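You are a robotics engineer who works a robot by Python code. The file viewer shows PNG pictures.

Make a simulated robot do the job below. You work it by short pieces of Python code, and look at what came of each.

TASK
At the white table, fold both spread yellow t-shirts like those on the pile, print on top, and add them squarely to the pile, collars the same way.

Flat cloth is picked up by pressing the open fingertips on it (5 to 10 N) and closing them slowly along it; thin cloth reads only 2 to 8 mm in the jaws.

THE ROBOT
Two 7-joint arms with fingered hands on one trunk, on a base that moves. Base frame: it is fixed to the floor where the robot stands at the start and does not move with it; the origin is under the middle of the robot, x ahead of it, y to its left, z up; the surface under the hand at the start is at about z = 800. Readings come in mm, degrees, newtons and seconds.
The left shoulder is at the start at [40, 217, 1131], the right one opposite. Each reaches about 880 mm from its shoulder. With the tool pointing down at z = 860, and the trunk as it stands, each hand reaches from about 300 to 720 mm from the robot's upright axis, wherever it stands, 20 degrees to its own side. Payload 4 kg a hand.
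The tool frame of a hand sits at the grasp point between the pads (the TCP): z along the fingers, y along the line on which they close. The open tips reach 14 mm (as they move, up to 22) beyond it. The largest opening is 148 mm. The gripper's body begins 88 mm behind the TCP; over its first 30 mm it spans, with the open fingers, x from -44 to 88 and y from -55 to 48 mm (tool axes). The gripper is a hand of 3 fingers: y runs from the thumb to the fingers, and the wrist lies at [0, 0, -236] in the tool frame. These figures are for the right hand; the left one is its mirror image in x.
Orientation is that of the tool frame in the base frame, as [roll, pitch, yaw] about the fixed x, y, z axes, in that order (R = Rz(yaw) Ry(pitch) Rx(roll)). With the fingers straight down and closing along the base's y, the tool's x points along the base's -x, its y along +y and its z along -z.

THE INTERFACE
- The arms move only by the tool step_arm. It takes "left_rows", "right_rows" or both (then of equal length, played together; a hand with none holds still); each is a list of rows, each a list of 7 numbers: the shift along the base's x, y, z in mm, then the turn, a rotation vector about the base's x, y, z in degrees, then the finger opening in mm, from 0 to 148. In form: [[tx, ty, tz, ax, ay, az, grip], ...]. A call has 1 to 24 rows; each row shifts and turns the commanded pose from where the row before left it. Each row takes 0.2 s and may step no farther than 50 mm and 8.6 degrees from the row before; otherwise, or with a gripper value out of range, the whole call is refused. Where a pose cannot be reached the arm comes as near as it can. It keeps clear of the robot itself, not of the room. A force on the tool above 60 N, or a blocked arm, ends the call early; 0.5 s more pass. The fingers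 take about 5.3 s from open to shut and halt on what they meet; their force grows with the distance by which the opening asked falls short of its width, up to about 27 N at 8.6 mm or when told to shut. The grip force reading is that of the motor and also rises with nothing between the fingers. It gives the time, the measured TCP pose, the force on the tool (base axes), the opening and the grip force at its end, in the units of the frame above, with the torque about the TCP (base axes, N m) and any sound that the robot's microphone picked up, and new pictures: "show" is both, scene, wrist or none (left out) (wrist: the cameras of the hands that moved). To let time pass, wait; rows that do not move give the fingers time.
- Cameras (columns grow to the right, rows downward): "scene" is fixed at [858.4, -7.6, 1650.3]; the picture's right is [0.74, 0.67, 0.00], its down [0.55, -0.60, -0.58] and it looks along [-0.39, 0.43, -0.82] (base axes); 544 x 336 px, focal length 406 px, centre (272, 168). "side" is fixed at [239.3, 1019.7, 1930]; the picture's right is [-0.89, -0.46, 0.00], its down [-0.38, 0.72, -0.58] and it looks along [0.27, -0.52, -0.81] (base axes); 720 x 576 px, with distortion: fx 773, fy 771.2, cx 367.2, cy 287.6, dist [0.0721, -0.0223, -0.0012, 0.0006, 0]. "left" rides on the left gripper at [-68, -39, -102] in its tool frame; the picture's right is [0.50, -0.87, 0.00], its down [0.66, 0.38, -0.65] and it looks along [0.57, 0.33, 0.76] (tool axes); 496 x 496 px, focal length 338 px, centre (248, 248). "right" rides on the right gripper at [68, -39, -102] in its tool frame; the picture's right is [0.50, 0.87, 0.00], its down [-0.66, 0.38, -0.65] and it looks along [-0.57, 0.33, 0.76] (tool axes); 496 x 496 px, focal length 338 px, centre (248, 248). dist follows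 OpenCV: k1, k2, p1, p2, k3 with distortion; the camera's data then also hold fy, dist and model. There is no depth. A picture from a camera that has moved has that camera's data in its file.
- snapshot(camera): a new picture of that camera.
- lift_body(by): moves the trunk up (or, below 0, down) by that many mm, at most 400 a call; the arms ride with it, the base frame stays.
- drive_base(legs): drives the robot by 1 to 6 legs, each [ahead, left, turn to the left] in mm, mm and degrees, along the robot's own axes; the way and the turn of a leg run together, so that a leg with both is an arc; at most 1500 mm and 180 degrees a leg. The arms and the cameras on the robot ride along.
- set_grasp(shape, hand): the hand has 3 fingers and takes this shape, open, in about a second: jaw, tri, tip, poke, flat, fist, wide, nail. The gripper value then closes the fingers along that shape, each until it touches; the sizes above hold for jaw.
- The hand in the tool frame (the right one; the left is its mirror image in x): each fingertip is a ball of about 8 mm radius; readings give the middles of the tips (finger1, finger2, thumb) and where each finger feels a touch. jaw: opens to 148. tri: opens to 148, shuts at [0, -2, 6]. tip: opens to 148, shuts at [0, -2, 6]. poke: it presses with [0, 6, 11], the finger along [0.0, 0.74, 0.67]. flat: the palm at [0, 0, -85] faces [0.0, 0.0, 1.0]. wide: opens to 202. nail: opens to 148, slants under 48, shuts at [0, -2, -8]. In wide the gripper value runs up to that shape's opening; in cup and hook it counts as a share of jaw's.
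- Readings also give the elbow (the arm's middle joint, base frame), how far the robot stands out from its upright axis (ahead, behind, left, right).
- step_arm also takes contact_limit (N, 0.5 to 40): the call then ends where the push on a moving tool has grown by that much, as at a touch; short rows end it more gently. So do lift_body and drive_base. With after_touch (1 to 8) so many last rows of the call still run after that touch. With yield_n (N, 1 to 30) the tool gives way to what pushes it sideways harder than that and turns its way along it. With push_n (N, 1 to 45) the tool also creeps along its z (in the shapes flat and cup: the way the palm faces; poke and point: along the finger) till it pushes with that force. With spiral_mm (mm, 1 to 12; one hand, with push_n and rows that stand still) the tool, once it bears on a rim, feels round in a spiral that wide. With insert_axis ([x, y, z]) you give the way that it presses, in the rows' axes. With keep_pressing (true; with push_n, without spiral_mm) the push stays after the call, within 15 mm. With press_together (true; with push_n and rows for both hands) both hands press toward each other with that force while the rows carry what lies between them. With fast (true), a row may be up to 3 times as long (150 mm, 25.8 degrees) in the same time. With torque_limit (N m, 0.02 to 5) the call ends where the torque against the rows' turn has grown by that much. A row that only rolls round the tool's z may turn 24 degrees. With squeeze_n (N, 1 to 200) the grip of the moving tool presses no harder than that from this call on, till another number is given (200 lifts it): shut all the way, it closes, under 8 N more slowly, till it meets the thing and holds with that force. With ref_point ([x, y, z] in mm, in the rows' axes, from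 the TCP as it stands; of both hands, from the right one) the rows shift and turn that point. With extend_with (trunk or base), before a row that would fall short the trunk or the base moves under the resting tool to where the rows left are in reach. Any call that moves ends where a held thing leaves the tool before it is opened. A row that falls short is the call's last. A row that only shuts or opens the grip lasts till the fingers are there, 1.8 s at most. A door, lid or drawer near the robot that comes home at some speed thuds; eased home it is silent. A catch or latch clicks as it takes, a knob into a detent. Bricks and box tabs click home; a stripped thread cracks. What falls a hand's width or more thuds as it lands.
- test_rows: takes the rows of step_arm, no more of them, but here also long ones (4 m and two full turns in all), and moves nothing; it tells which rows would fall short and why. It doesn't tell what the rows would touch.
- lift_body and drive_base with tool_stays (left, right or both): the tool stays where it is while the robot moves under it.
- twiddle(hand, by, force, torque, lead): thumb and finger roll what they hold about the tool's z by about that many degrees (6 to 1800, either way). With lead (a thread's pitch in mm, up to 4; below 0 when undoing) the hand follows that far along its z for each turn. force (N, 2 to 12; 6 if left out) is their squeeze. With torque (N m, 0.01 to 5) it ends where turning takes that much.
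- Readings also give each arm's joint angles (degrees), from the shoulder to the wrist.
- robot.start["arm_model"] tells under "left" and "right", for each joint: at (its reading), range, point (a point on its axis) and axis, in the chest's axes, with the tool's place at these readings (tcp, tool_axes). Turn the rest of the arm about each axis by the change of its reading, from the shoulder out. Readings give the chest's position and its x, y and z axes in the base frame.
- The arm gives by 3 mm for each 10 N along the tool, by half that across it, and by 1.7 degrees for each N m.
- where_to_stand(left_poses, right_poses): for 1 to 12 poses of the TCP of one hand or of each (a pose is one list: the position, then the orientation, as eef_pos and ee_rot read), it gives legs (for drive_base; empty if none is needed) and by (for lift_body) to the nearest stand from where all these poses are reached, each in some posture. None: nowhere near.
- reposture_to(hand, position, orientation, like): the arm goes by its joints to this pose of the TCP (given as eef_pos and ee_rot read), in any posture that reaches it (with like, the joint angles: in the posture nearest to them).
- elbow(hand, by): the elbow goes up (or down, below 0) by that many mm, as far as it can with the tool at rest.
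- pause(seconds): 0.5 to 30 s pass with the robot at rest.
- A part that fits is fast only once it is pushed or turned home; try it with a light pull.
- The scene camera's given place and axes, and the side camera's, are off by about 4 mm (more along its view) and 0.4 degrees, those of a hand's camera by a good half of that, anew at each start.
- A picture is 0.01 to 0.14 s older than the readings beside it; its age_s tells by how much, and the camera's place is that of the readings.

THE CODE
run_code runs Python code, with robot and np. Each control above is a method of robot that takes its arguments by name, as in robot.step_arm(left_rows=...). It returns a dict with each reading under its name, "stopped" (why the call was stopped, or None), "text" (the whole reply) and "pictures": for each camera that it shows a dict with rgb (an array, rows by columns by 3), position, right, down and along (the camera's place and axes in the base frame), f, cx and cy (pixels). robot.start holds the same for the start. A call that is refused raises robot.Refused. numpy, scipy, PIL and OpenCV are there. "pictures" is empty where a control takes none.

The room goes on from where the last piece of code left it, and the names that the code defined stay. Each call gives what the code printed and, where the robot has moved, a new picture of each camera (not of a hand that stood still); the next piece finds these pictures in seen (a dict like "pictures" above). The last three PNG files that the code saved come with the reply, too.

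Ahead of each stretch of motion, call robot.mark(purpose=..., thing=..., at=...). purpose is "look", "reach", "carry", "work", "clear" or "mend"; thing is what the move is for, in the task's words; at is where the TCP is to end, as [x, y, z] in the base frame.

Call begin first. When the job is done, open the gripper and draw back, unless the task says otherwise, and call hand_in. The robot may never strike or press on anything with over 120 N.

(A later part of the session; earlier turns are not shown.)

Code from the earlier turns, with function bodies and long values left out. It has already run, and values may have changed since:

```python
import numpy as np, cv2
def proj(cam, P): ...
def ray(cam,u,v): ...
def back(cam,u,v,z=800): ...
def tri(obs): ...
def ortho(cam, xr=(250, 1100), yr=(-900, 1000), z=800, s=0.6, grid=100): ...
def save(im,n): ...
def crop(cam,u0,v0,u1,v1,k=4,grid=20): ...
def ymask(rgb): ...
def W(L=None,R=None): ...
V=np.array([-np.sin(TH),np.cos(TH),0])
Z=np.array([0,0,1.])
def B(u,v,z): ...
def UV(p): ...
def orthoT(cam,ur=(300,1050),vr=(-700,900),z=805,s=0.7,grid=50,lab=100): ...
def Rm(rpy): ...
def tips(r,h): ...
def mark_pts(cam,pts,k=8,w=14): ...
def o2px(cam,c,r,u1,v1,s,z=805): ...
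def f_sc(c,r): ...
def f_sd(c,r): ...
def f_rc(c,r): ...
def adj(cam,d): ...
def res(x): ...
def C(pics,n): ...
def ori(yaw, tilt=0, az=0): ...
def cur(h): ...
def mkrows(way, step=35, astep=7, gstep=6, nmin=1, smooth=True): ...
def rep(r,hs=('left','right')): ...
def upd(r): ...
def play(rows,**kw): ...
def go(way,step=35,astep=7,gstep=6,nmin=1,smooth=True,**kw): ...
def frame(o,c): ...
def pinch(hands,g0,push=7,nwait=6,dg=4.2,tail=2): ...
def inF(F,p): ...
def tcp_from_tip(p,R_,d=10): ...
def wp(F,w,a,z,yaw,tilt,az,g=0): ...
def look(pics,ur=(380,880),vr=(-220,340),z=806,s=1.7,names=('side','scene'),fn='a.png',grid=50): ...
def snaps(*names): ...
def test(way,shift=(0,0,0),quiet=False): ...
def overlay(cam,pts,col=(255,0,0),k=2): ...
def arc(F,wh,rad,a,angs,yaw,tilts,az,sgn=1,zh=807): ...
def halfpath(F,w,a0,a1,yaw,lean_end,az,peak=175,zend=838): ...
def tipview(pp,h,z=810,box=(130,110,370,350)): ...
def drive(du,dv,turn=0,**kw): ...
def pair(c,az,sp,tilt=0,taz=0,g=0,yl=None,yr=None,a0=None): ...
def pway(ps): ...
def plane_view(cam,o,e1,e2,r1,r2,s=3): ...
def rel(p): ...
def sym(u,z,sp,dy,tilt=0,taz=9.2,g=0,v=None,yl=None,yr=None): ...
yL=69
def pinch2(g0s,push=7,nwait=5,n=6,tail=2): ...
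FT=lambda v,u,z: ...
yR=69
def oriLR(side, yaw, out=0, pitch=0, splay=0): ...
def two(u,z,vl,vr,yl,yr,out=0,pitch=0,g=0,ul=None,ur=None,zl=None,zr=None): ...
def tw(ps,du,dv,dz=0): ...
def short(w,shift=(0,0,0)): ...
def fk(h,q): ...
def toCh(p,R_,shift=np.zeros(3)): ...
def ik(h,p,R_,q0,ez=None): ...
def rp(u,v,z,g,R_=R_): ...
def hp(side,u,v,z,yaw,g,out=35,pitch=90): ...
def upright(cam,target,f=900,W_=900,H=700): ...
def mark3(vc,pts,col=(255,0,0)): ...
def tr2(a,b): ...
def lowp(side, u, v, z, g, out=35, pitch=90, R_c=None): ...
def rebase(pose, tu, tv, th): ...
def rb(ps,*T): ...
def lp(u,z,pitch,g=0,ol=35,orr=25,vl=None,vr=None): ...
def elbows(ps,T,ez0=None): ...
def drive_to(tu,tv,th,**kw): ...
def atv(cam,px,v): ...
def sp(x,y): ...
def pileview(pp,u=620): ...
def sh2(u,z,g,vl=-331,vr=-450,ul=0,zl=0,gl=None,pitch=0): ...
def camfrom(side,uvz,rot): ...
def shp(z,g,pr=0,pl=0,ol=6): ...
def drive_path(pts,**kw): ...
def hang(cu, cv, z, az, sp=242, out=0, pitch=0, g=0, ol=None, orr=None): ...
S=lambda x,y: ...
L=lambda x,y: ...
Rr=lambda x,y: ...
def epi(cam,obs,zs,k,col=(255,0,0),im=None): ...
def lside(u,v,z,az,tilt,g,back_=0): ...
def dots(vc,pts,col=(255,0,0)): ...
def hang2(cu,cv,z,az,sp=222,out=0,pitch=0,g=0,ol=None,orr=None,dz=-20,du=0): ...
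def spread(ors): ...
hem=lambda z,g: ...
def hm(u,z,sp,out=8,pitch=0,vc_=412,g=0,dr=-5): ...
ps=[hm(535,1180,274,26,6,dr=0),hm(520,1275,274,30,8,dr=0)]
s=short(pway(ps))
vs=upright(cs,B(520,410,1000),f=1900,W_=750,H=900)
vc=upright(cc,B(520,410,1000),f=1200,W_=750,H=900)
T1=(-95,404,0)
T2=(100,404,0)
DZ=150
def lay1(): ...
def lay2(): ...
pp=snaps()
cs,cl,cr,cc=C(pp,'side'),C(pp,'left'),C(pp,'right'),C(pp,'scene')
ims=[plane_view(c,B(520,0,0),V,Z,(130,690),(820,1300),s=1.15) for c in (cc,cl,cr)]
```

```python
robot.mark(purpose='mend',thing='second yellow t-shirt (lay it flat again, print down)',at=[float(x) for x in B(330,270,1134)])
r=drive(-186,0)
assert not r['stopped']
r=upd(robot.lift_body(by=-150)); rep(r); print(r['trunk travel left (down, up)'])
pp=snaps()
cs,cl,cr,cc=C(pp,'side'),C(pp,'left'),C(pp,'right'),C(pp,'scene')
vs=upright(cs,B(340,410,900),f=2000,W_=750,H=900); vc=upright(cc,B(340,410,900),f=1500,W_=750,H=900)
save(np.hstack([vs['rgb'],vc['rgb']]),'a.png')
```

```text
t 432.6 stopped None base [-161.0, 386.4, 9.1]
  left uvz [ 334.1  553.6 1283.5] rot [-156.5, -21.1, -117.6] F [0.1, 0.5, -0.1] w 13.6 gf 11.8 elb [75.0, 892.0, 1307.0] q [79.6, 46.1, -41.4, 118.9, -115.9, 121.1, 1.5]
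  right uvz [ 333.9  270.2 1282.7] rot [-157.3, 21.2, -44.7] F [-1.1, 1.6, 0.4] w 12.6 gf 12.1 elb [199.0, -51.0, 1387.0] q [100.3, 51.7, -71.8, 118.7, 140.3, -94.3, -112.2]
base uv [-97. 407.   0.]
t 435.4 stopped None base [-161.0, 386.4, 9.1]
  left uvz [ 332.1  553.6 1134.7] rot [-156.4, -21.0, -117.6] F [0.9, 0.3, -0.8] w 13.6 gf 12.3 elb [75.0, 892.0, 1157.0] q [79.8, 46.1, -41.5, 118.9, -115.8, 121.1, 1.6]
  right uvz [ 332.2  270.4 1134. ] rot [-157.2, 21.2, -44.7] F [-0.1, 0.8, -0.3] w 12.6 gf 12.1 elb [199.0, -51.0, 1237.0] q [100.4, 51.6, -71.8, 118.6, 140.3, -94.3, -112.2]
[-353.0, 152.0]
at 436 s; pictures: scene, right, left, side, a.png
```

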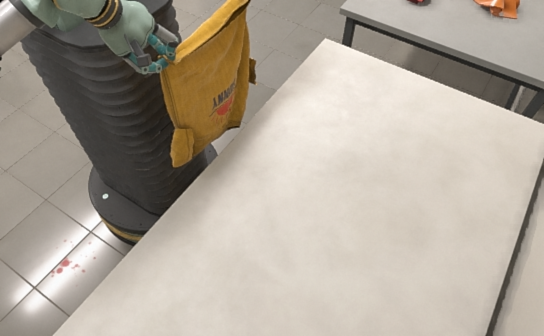

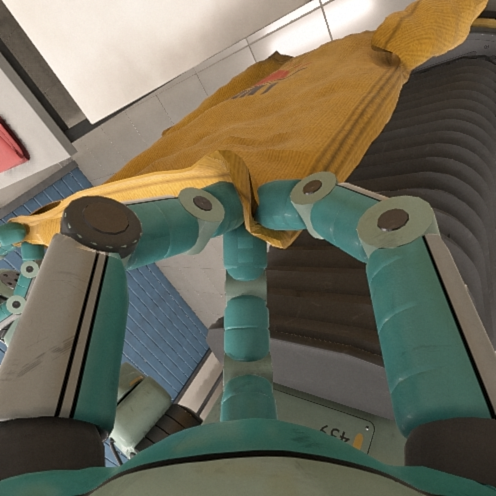

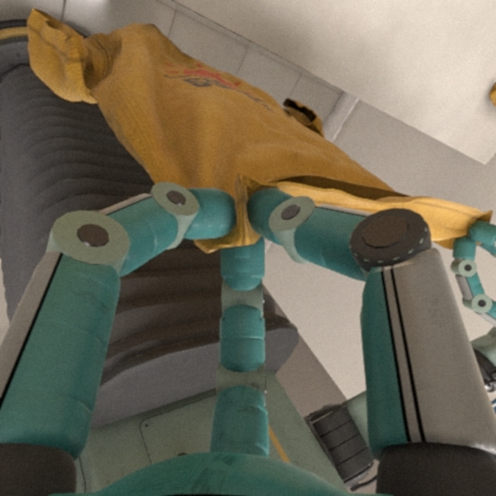

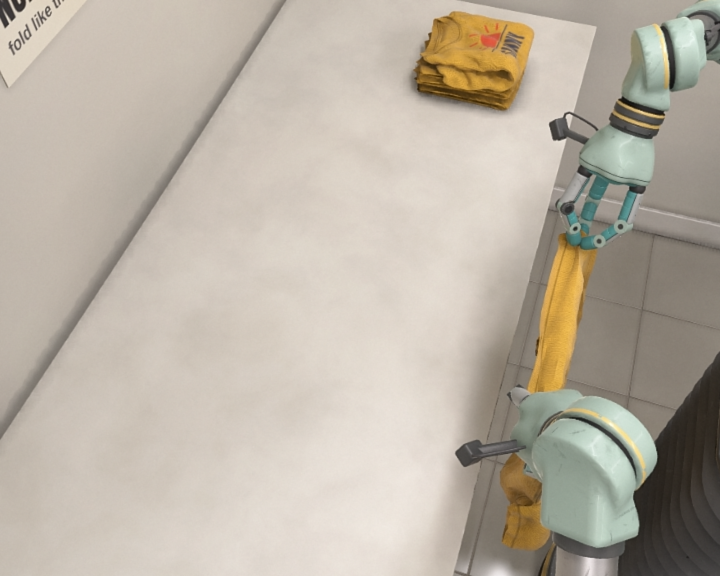

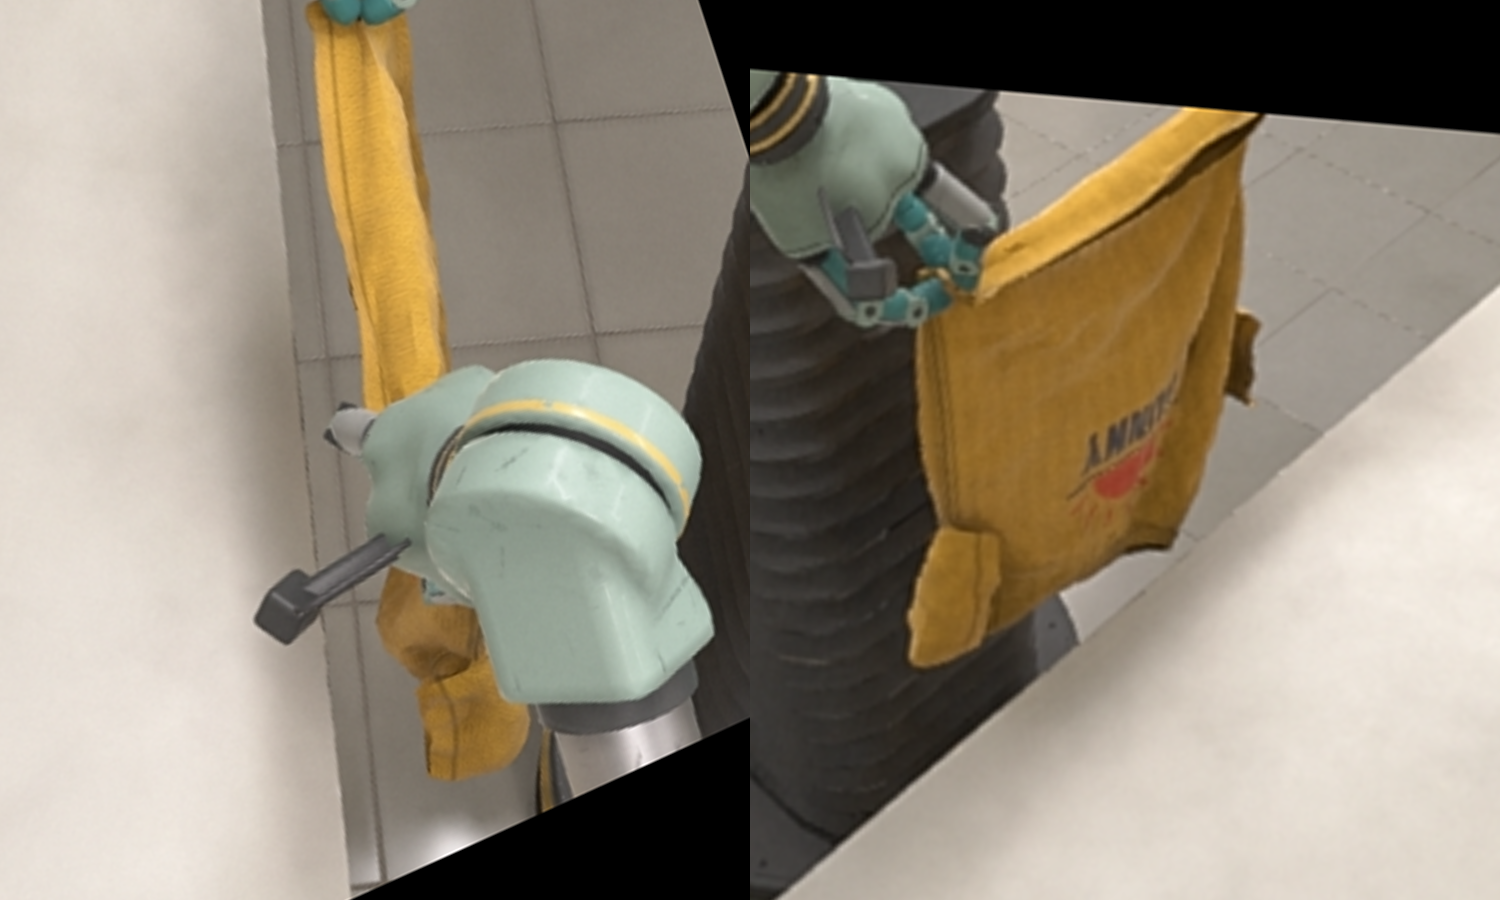

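```python
ps=[hm(385,1115,274,28,8,dr=0),hm(465,1060,274,25,8,dr=0),hm(550,980,274,22,10,dr=0)]
s=short(pway(ps)); print(s); assert 'short' not in s
robot.mark(purpose='mend',thing='second yellow t-shirt (lay it flat again, print down)',at=[float(x) for x in B(730,275,828)])
r=go(pway(ps),step=22,astep=6)
pp=snaps()
cs,cl,cr,cc=C(pp,'side'),C(pp,'left'),C(pp,'right'),C(pp,'scene')
vs=upright(cs,B(450,410,850),f=2000,W_=750,H=900); vc=upright(cc,B(450,410,850),f=1500,W_=750,H=900)
save(np.hstack([vs['rgb'],vc['rgb']]),'a.png')
```

```text
every row is in reach
t 439.9 stopped None base [-160.9, 386.4, 9.1]
  left uvz [548.6 552.7 987.8] rot [-160.1, -13.4, -115.2] F [0.7, 0.2, -0.4] w 13.6 gf 12.8 elb [146.0, 813.0, 1129.0] q [78.1, 29.9, -60.9, 72.3, -129.5, 105.4, -26.7]
  right uvz [548.5 271.6 987.9] rot [-159.8, 13.7, -46.4] F [-0.2, 0.3, 0.6] w 12.6 gf 12.4 elb [268.0, 73.0, 1158.0] q [84.2, 29.9, -73.5, 71.9, 120.2, -95.0, -143.2]
at 440 s; pictures: scene, right, left, side, a.png
```

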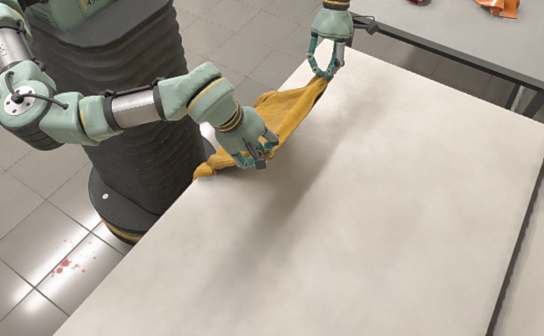

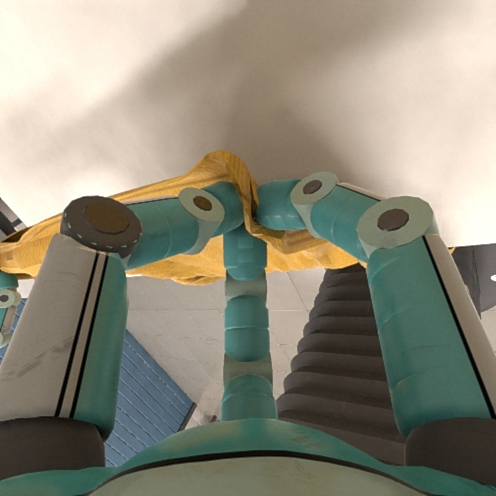

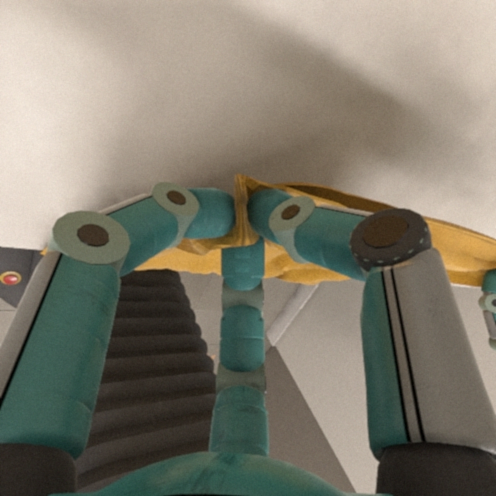

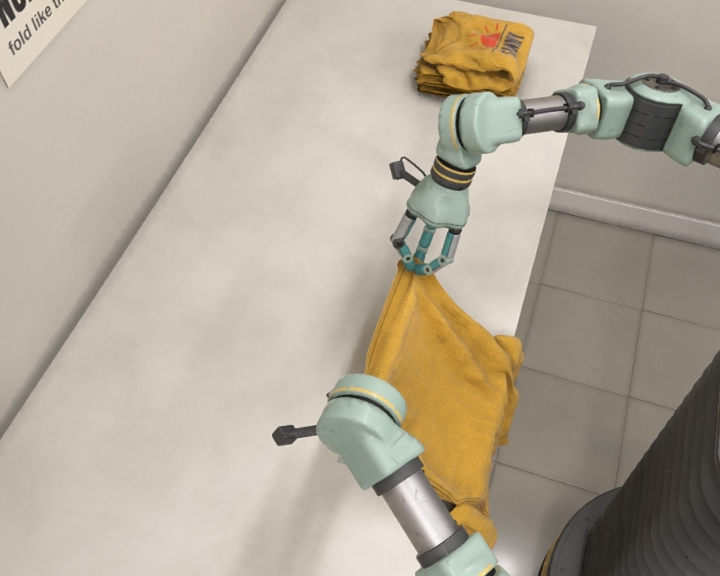

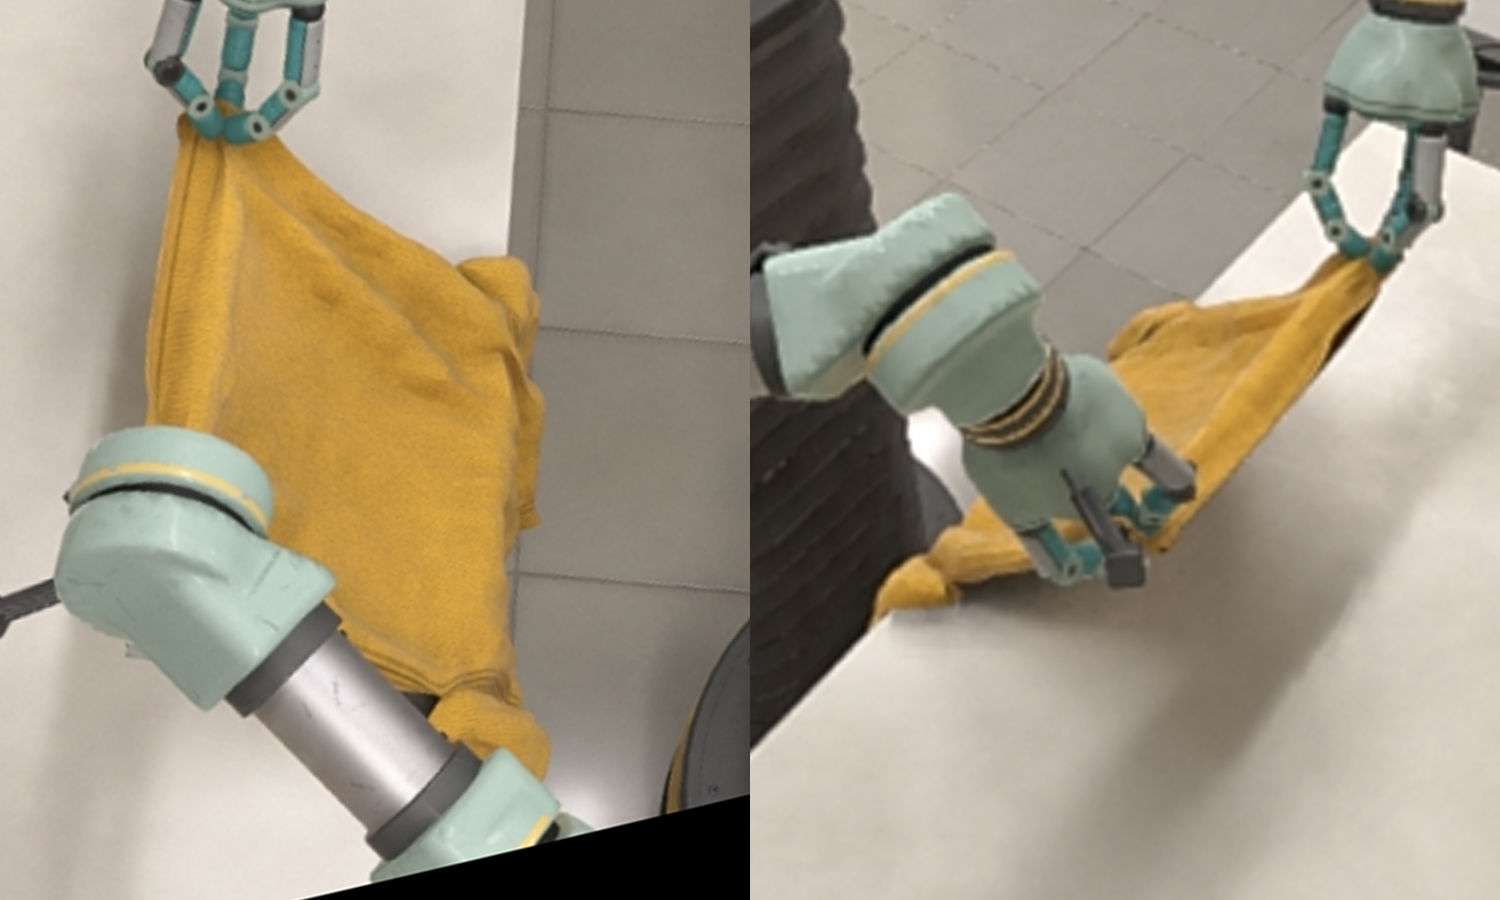

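```python
ps=[hm(600,915,274,19,16,dr=0),hm(628,855,274,16,20,dr=0)]
s=short(pway(ps)); print(s); assert 'short' not in s
r=go(pway(ps),step=22,astep=6)
assert not r['stopped']
r=drive(90,0)
pp=snaps()
cs,cl,cr,cc=C(pp,'side'),C(pp,'left'),C(pp,'right'),C(pp,'scene')
look(pp,(280,800),(130,700),z=808,s=1.35)
```

```text
every row is in reach
t 442.5 stopped None base [-161.0, 386.4, 9.1]
  left uvz [624.8 551.6 864.4] rot [-154.6, -3.0, -114.6] F [0.3, 0.1, -0.7] w 13.6 gf 12.2 elb [163.0, 759.0, 1073.0] q [69.5, 20.6, -61.6, 54.1, -135.8, 82.2, -29.7]
  right uvz [624.6 271.8 864.1] rot [-155.0, 3.1, -47.7] F [-0.1, 0.9, -0.5] w 12.6 gf 12.3 elb [270.0, 136.0, 1091.0] q [73.5, 19.5, -72.0, 52.8, 96.0, -76.8, -161.2]
t 444.7 stopped None base [-70.0, 399.9, 8.7]
  left uvz [714.2 549.9 864.2] rot [-154.6, -3.0, -114.7] F [0.5, 0.6, -0.7] w 13.6 gf 12.4 elb [252.0, 772.0, 1073.0] q [69.5, 20.6, -61.6, 54.0, -135.8, 82.2, -29.7]
  right uvz [713.5 270.  863.8] rot [-155.1, 2.9, -47.9] F [-0.1, 1.0, -0.2] w 12.1 gf 12.0 elb [357.0, 149.0, 1091.0] q [73.6, 19.4, -72.1, 52.7, 95.8, -76.8, -161.1]
base uv [ -5. 406.   0.]
at 445 s; pictures: scene, right, left, side, a.png
```

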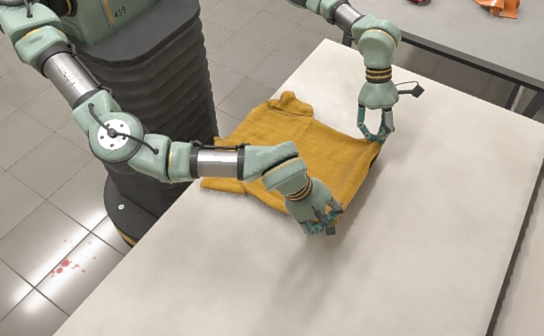

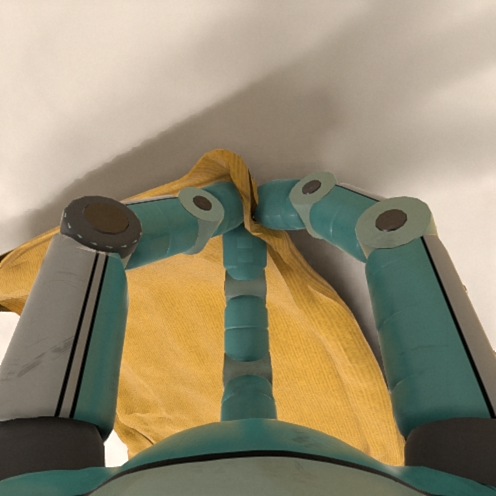

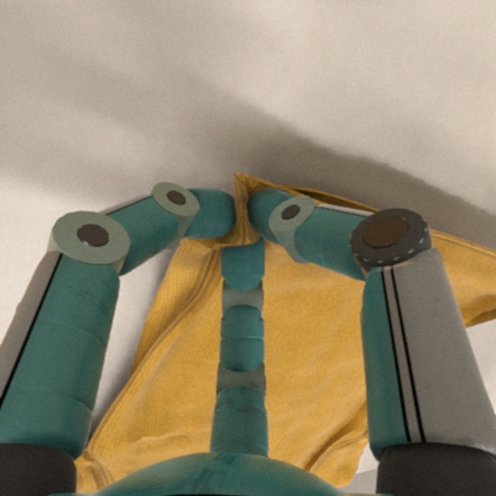

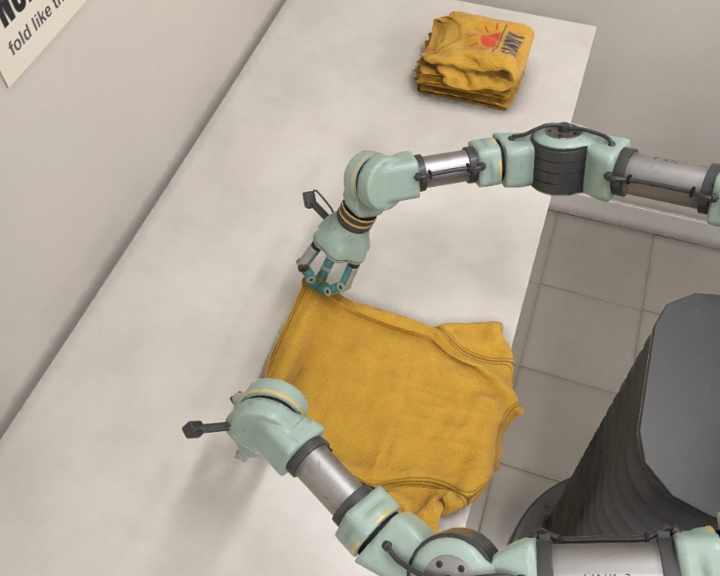

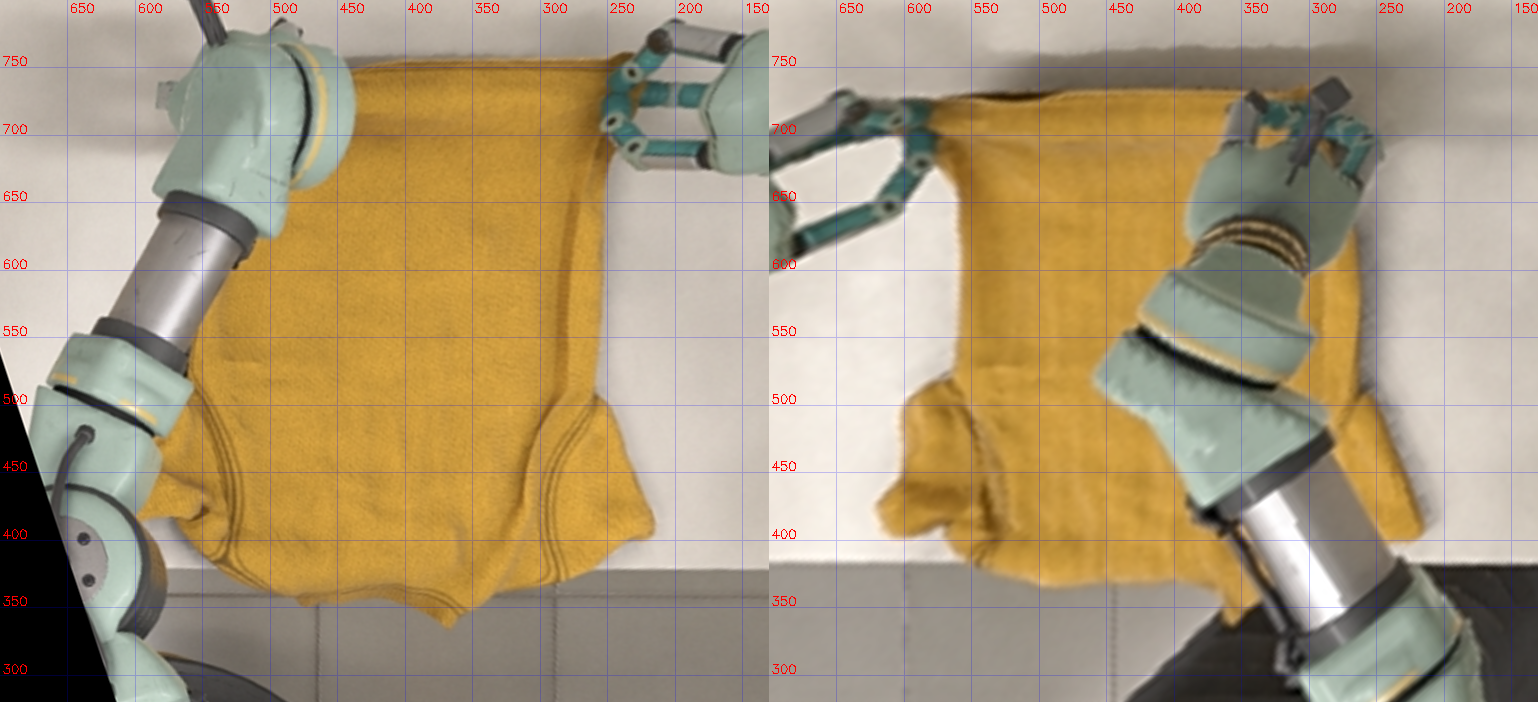

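```python
ps=[hm(722,835,278,13,17,vc_=411,dr=0),hm(726,816,280,10,13,vc_=412,dr=0)]
s=short(pway(ps)); print(s); assert 'short' not in s
r=go(pway(ps),step=14,astep=4)
assert not r['stopped']
ps=[hm(726,816,280,10,13,vc_=412,dr=0,g=20),hm(726,819,282,10,13,vc_=412,dr=0,g=34),hm(724,850,290,10,13,vc_=412,dr=0,g=36),hm(705,900,296,10,10,vc_=412,dr=0,g=34)]
robot.mark(purpose='clear',thing='second yellow t-shirt',at=[float(x) for x in ps[-1][1][0]])
r=go(pway(ps),step=25,astep=6,gstep=5.5)
pp=snaps()
cs,cl,cr,cc=C(pp,'side'),C(pp,'left'),C(pp,'right'),C(pp,'scene')
look(pp,(280,800),(130,700),z=808,s=1.35)
look(pp,(380,800),(130,700),z=808,s=1.35,names=('left','right'),fn='b.png')
```

```text
right hand would fall short: row 2 (row 2: joint 7 at its end; short by 7.0 mm and 2.0 degrees
Traceback (most recent call last):
  File "code188", line 2, in <module>
    s=short(pway(ps)); print(s); assert 'short' not in s
                                        ^^^^^^^^^^^^^^^^
AssertionError
at 445 s; pictures: scene, side
```

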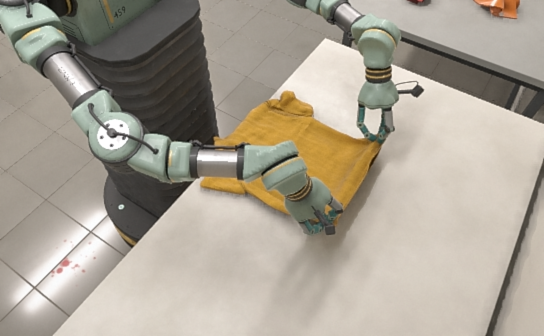

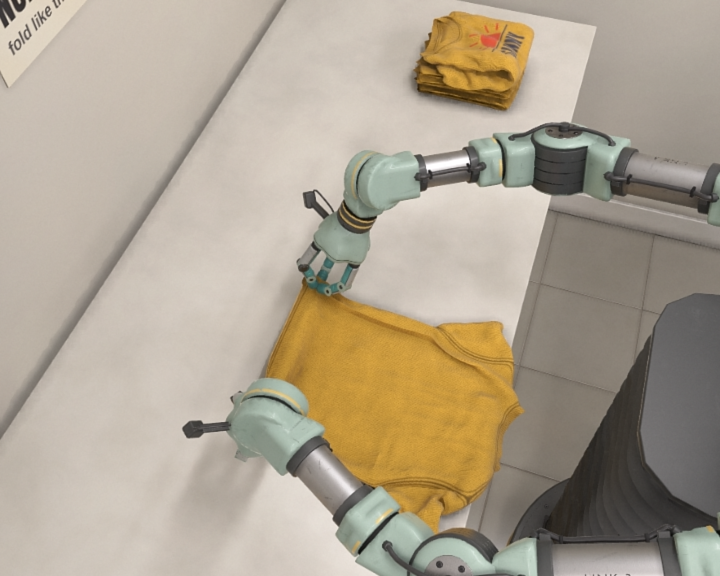

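```python
def hm2(u,z,sp,out,pitch,g=0): return two(u,z,412+sp/2,412-sp/2,69,122,out,pitch,g)
ps=[hm2(721,835,278,15,20),hm2(725,817,280,14,19)]
ps2=[hm2(725,818,280,14,19,20),hm2(725,823,282,14,19,34),hm2(723,852,290,14,18,36),hm2(700,905,296,13,14,34)]
s=short(pway(ps+ps2)); print(s); assert 'short' not in s
r=go(pway(ps),step=14,astep=4)
assert not r['stopped']
robot.mark(purpose='clear',thing='second yellow t-shirt',at=[float(x) for x in ps2[-1][1][0]])
r=go(pway(ps2),step=25,astep=6,gstep=5.5)
pp=snaps()
cs,cl,cr,cc=C(pp,'side'),C(pp,'left'),C(pp,'right'),C(pp,'scene')
look(pp,(280,800),(130,700),z=808,s=1.35)
look(pp,(380,800),(130,700),z=808,s=1.35,names=('left','right'),fn='b.png')
```

```text
every row is in reach
t 446.4 stopped None base [-70.0, 399.9, 8.7]
  left uvz [721.5 554.2 826.1] rot [-156.6, -1.9, -113.7] F [0.3, -0.4, -0.5] w 13.6 gf 12.1 elb [259.0, 749.0, 1064.0] q [68.4, 16.8, -62.3, 44.8, -135.5, 78.3, -32.4]
  right uvz [721.7 269.6 825.7] rot [-157.0, 4.9, -54.7] F [0.3, 0.9, 0.1] w 12.1 gf 12.5 elb [356.0, 179.0, 1078.0] q [71.7, 14.7, -71.7, 42.3, 94.1, -73.6, -160.8]
t 449.6 stopped None base [-70.0, 399.9, 8.7]
  left uvz [697.7 562.8 914.4] rot [-161.4, -3.9, -113.2] F [0.2, 0.5, -0.5] w 34.5 gf 0.0 elb [260.0, 780.0, 1116.0] q [77.1, 21.9, -67.2, 54.8, -134.0, 94.1, -30.6]
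  right uvz [697.6 261.4 914.8] rot [-162.1, 6.1, -55.4] F [0.0, 0.4, -0.8] w 34.7 gf 0.0 elb [364.0, 151.0, 1123.0] q [78.8, 19.3, -70.8, 53.4, 103.6, -91.9, -146.4]
at 450 s; pictures: scene, right, left, side, a.png, b.png
```

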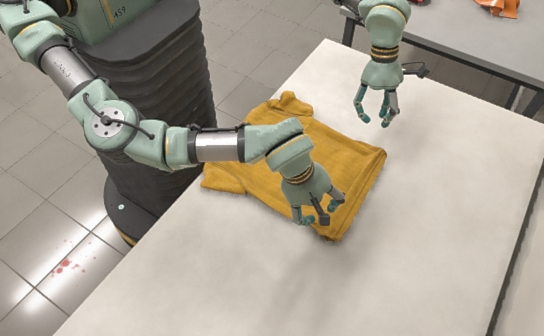

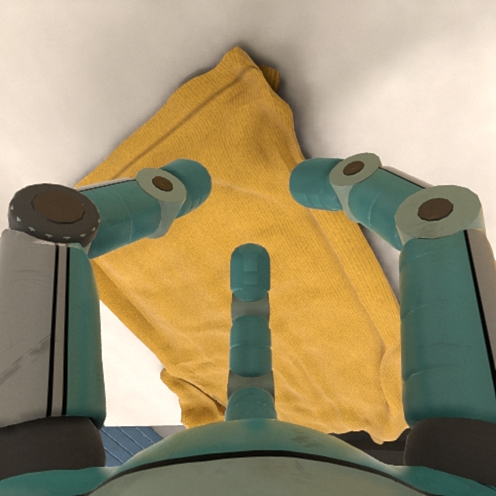

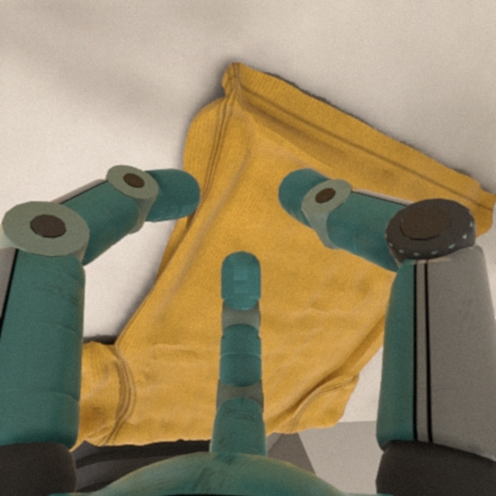

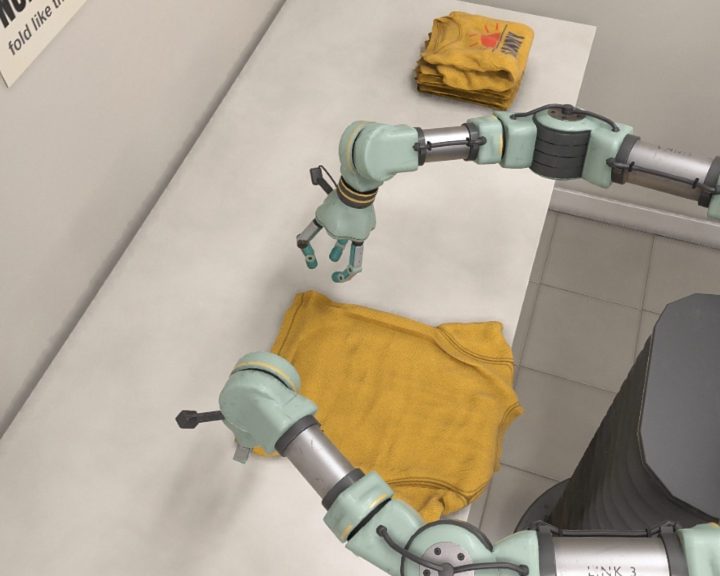

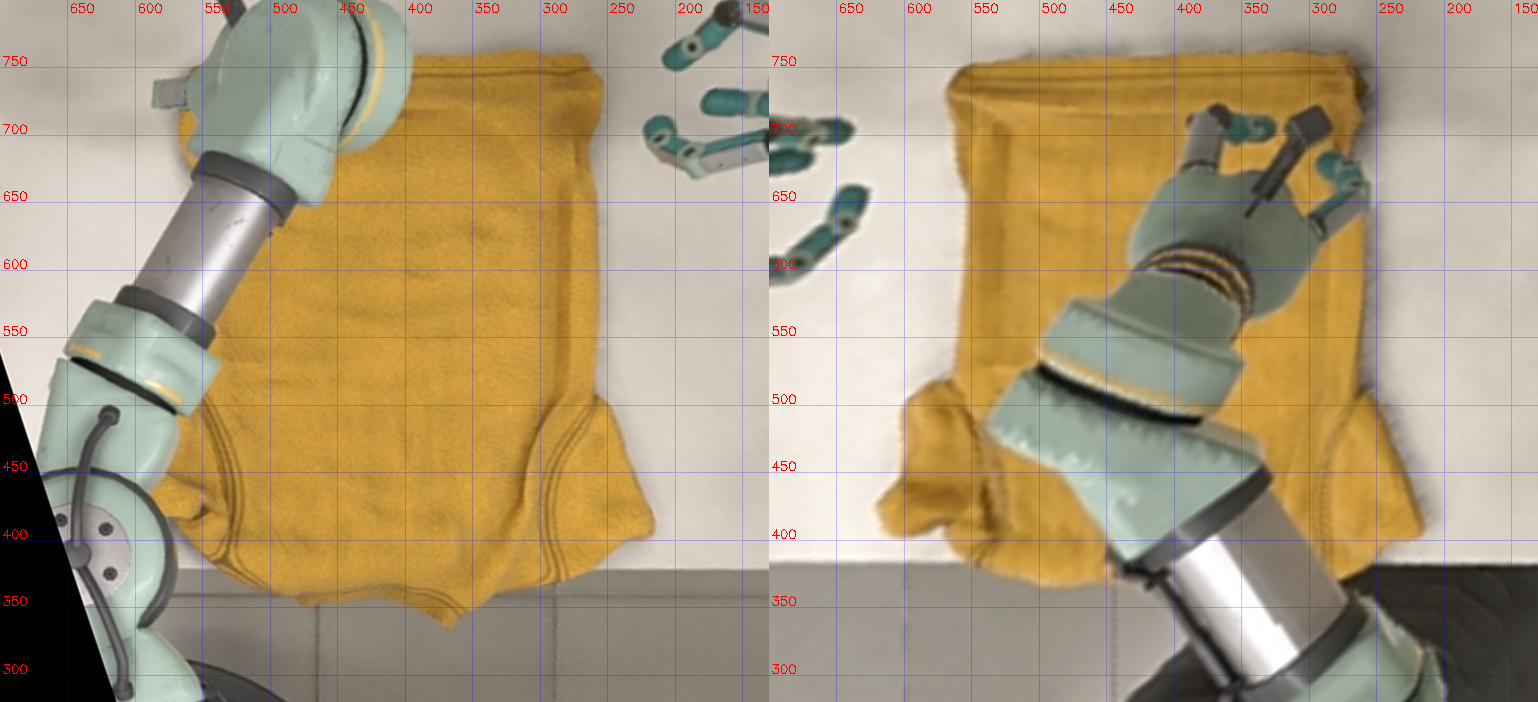

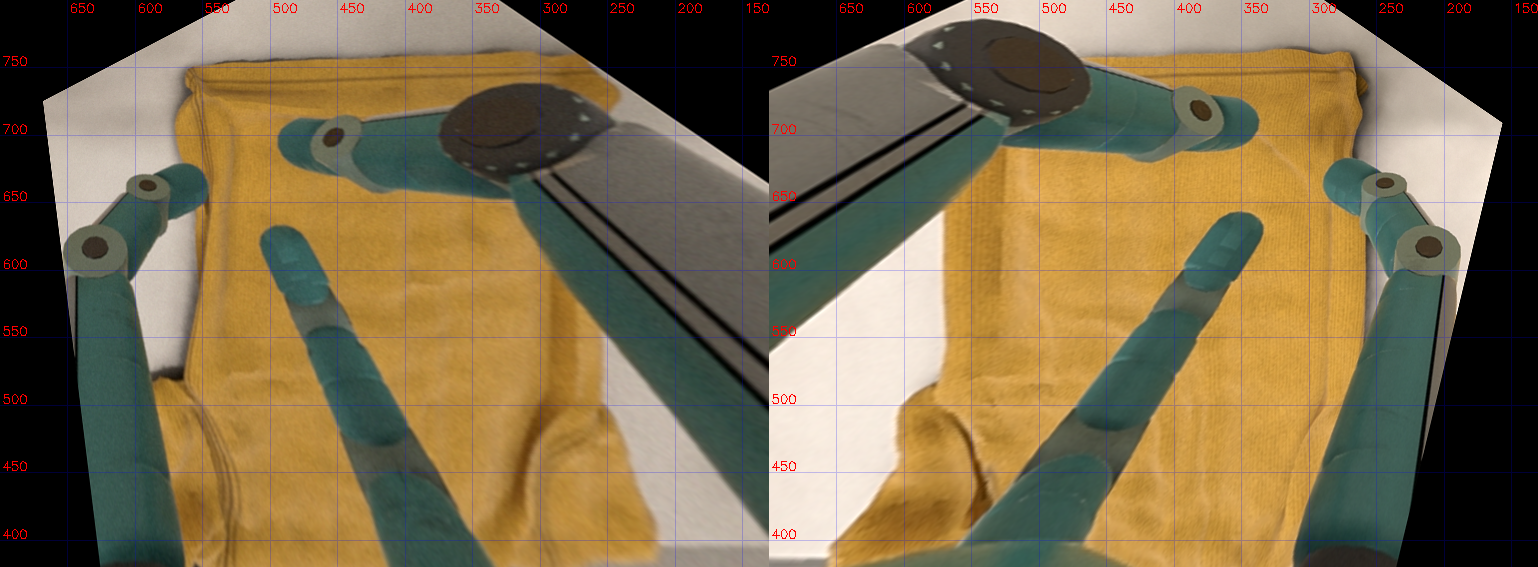

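```python
print(yL,yR); yL=69; yR=69
T=(98,530,0)
def foldL(us=442,vs_=587,uh=727,vh=549):
    return [(wp(FT,vs_,us,850,yL,0,0,30),wp(FT,vh,uh,850,yR,0,0,30)),(wp(FT,vs_,us,806,yL,0,0,30),wp(FT,vh,uh,803,yR,0,0,30)),
            (wp(FT,vs_-8,us,845,yL,0,0),wp(FT,vh-4,uh+3,828,yR,8,279.2)),(wp(FT,520,us,892,yL,0,0),wp(FT,515,uh+5,852,yR,22,279.2)),
            (wp(FT,455,us,888,yL,0,0),wp(FT,487,uh+5,849,yR,36,279.2)),(wp(FT,400,us,850,yL,0,0),wp(FT,466,uh+5,832,yR,48,279.2)),(wp(FT,385,us,826,yL,0,0),wp(FT,457,uh+4,819,yR,34,279.2))]
mid=[(wp(FT,650,620,905,yL,6,99.2,32),wp(FT,470,770,900,95,6,200,32))]
print(short(pway(rb(mid+foldL(),*T))))
```

```text
69 69
every row is in reach
at 450 s; pictures: scene, side
```

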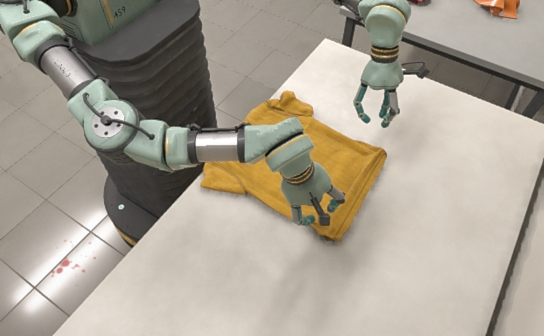

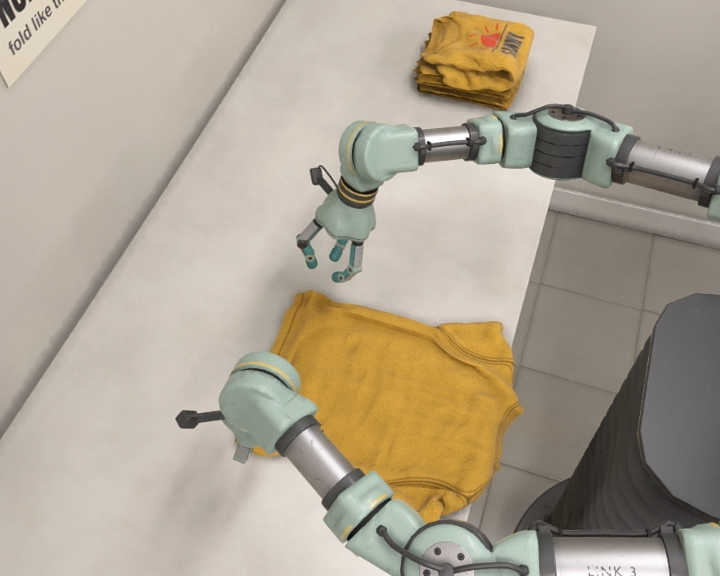

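```python
robot.mark(purpose='reach',thing='second yellow t-shirt (left sleeve and hem corner)',at=[float(x) for x in B(727,549,826)])
r=drive_to(90,530,0)
ps=mid+[(wp(FT,590,442,862,yL,0,0,30),wp(FT,549,727,850,yR,0,0,30))]
s=short(pway(ps)); print(s); assert 'short' not in s
r=go(pway(ps),step=38,astep=8)
pp=snaps()
save(np.hstack([orthoT(C(pp,'left'),(340,560),(480,680),814,4,grid=20,lab=20),orthoT(C(pp,'right'),(580,800),(440,640),808,4,grid=20,lab=20)]),'a.png')
cs,cl,cr,cc=C(pp,'side'),C(pp,'left'),C(pp,'right'),C(pp,'scene')
save(np.hstack([upright(cl,B(450,580,810),f=600,W_=750,H=750)['rgb'],upright(cr,B(480,560,810),f=700,W_=750,H=750)['rgb']]),'b.png')
```

```text
t 451.9 stopped None base [5.3, 538.8, 9.5]
  left uvz [792.4 698.3 914.6] rot [-161.4, -3.9, -112.6] F [-0.3, 1.2, -0.8] w 34.7 gf 0.0 elb [331.0, 925.0, 1117.0] q [77.2, 21.9, -67.2, 54.8, -134.0, 94.2, -30.7]
  right uvz [795.9 397.  915. ] rot [-162.1, 6.1, -54.7] F [0.1, 0.4, -0.2] w 34.7 gf 0.1 elb [442.0, 297.0, 1124.0] q [78.8, 19.3, -70.8, 53.3, 103.6, -92.0, -146.5]
base uv [ 91. 531.   0.] th 0.3
every row is in reach
t 455.6 stopped None base [5.3, 538.8, 9.5]
  left uvz [441.5 589.6 872.1] rot [180.0, 0.2, -111.0] F [-0.2, 0.9, -0.4] w 29.9 gf 0.1 elb [318.0, 926.0, 1073.0] q [71.1, 22.8, -83.7, 126.7, -148.2, 123.8, 28.1]
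  right uvz [728.6 550.4 860. ] rot [-179.9, -0.1, -110.9] F [0.4, -0.7, 0.0] w 30.3 gf 0.1 elb [412.0, 481.0, 1126.0] q [80.0, -9.9, -80.7, 26.7, 108.1, -103.9, -80.8]
at 456 s; pictures: scene, right, left, side, a.png, b.png
```

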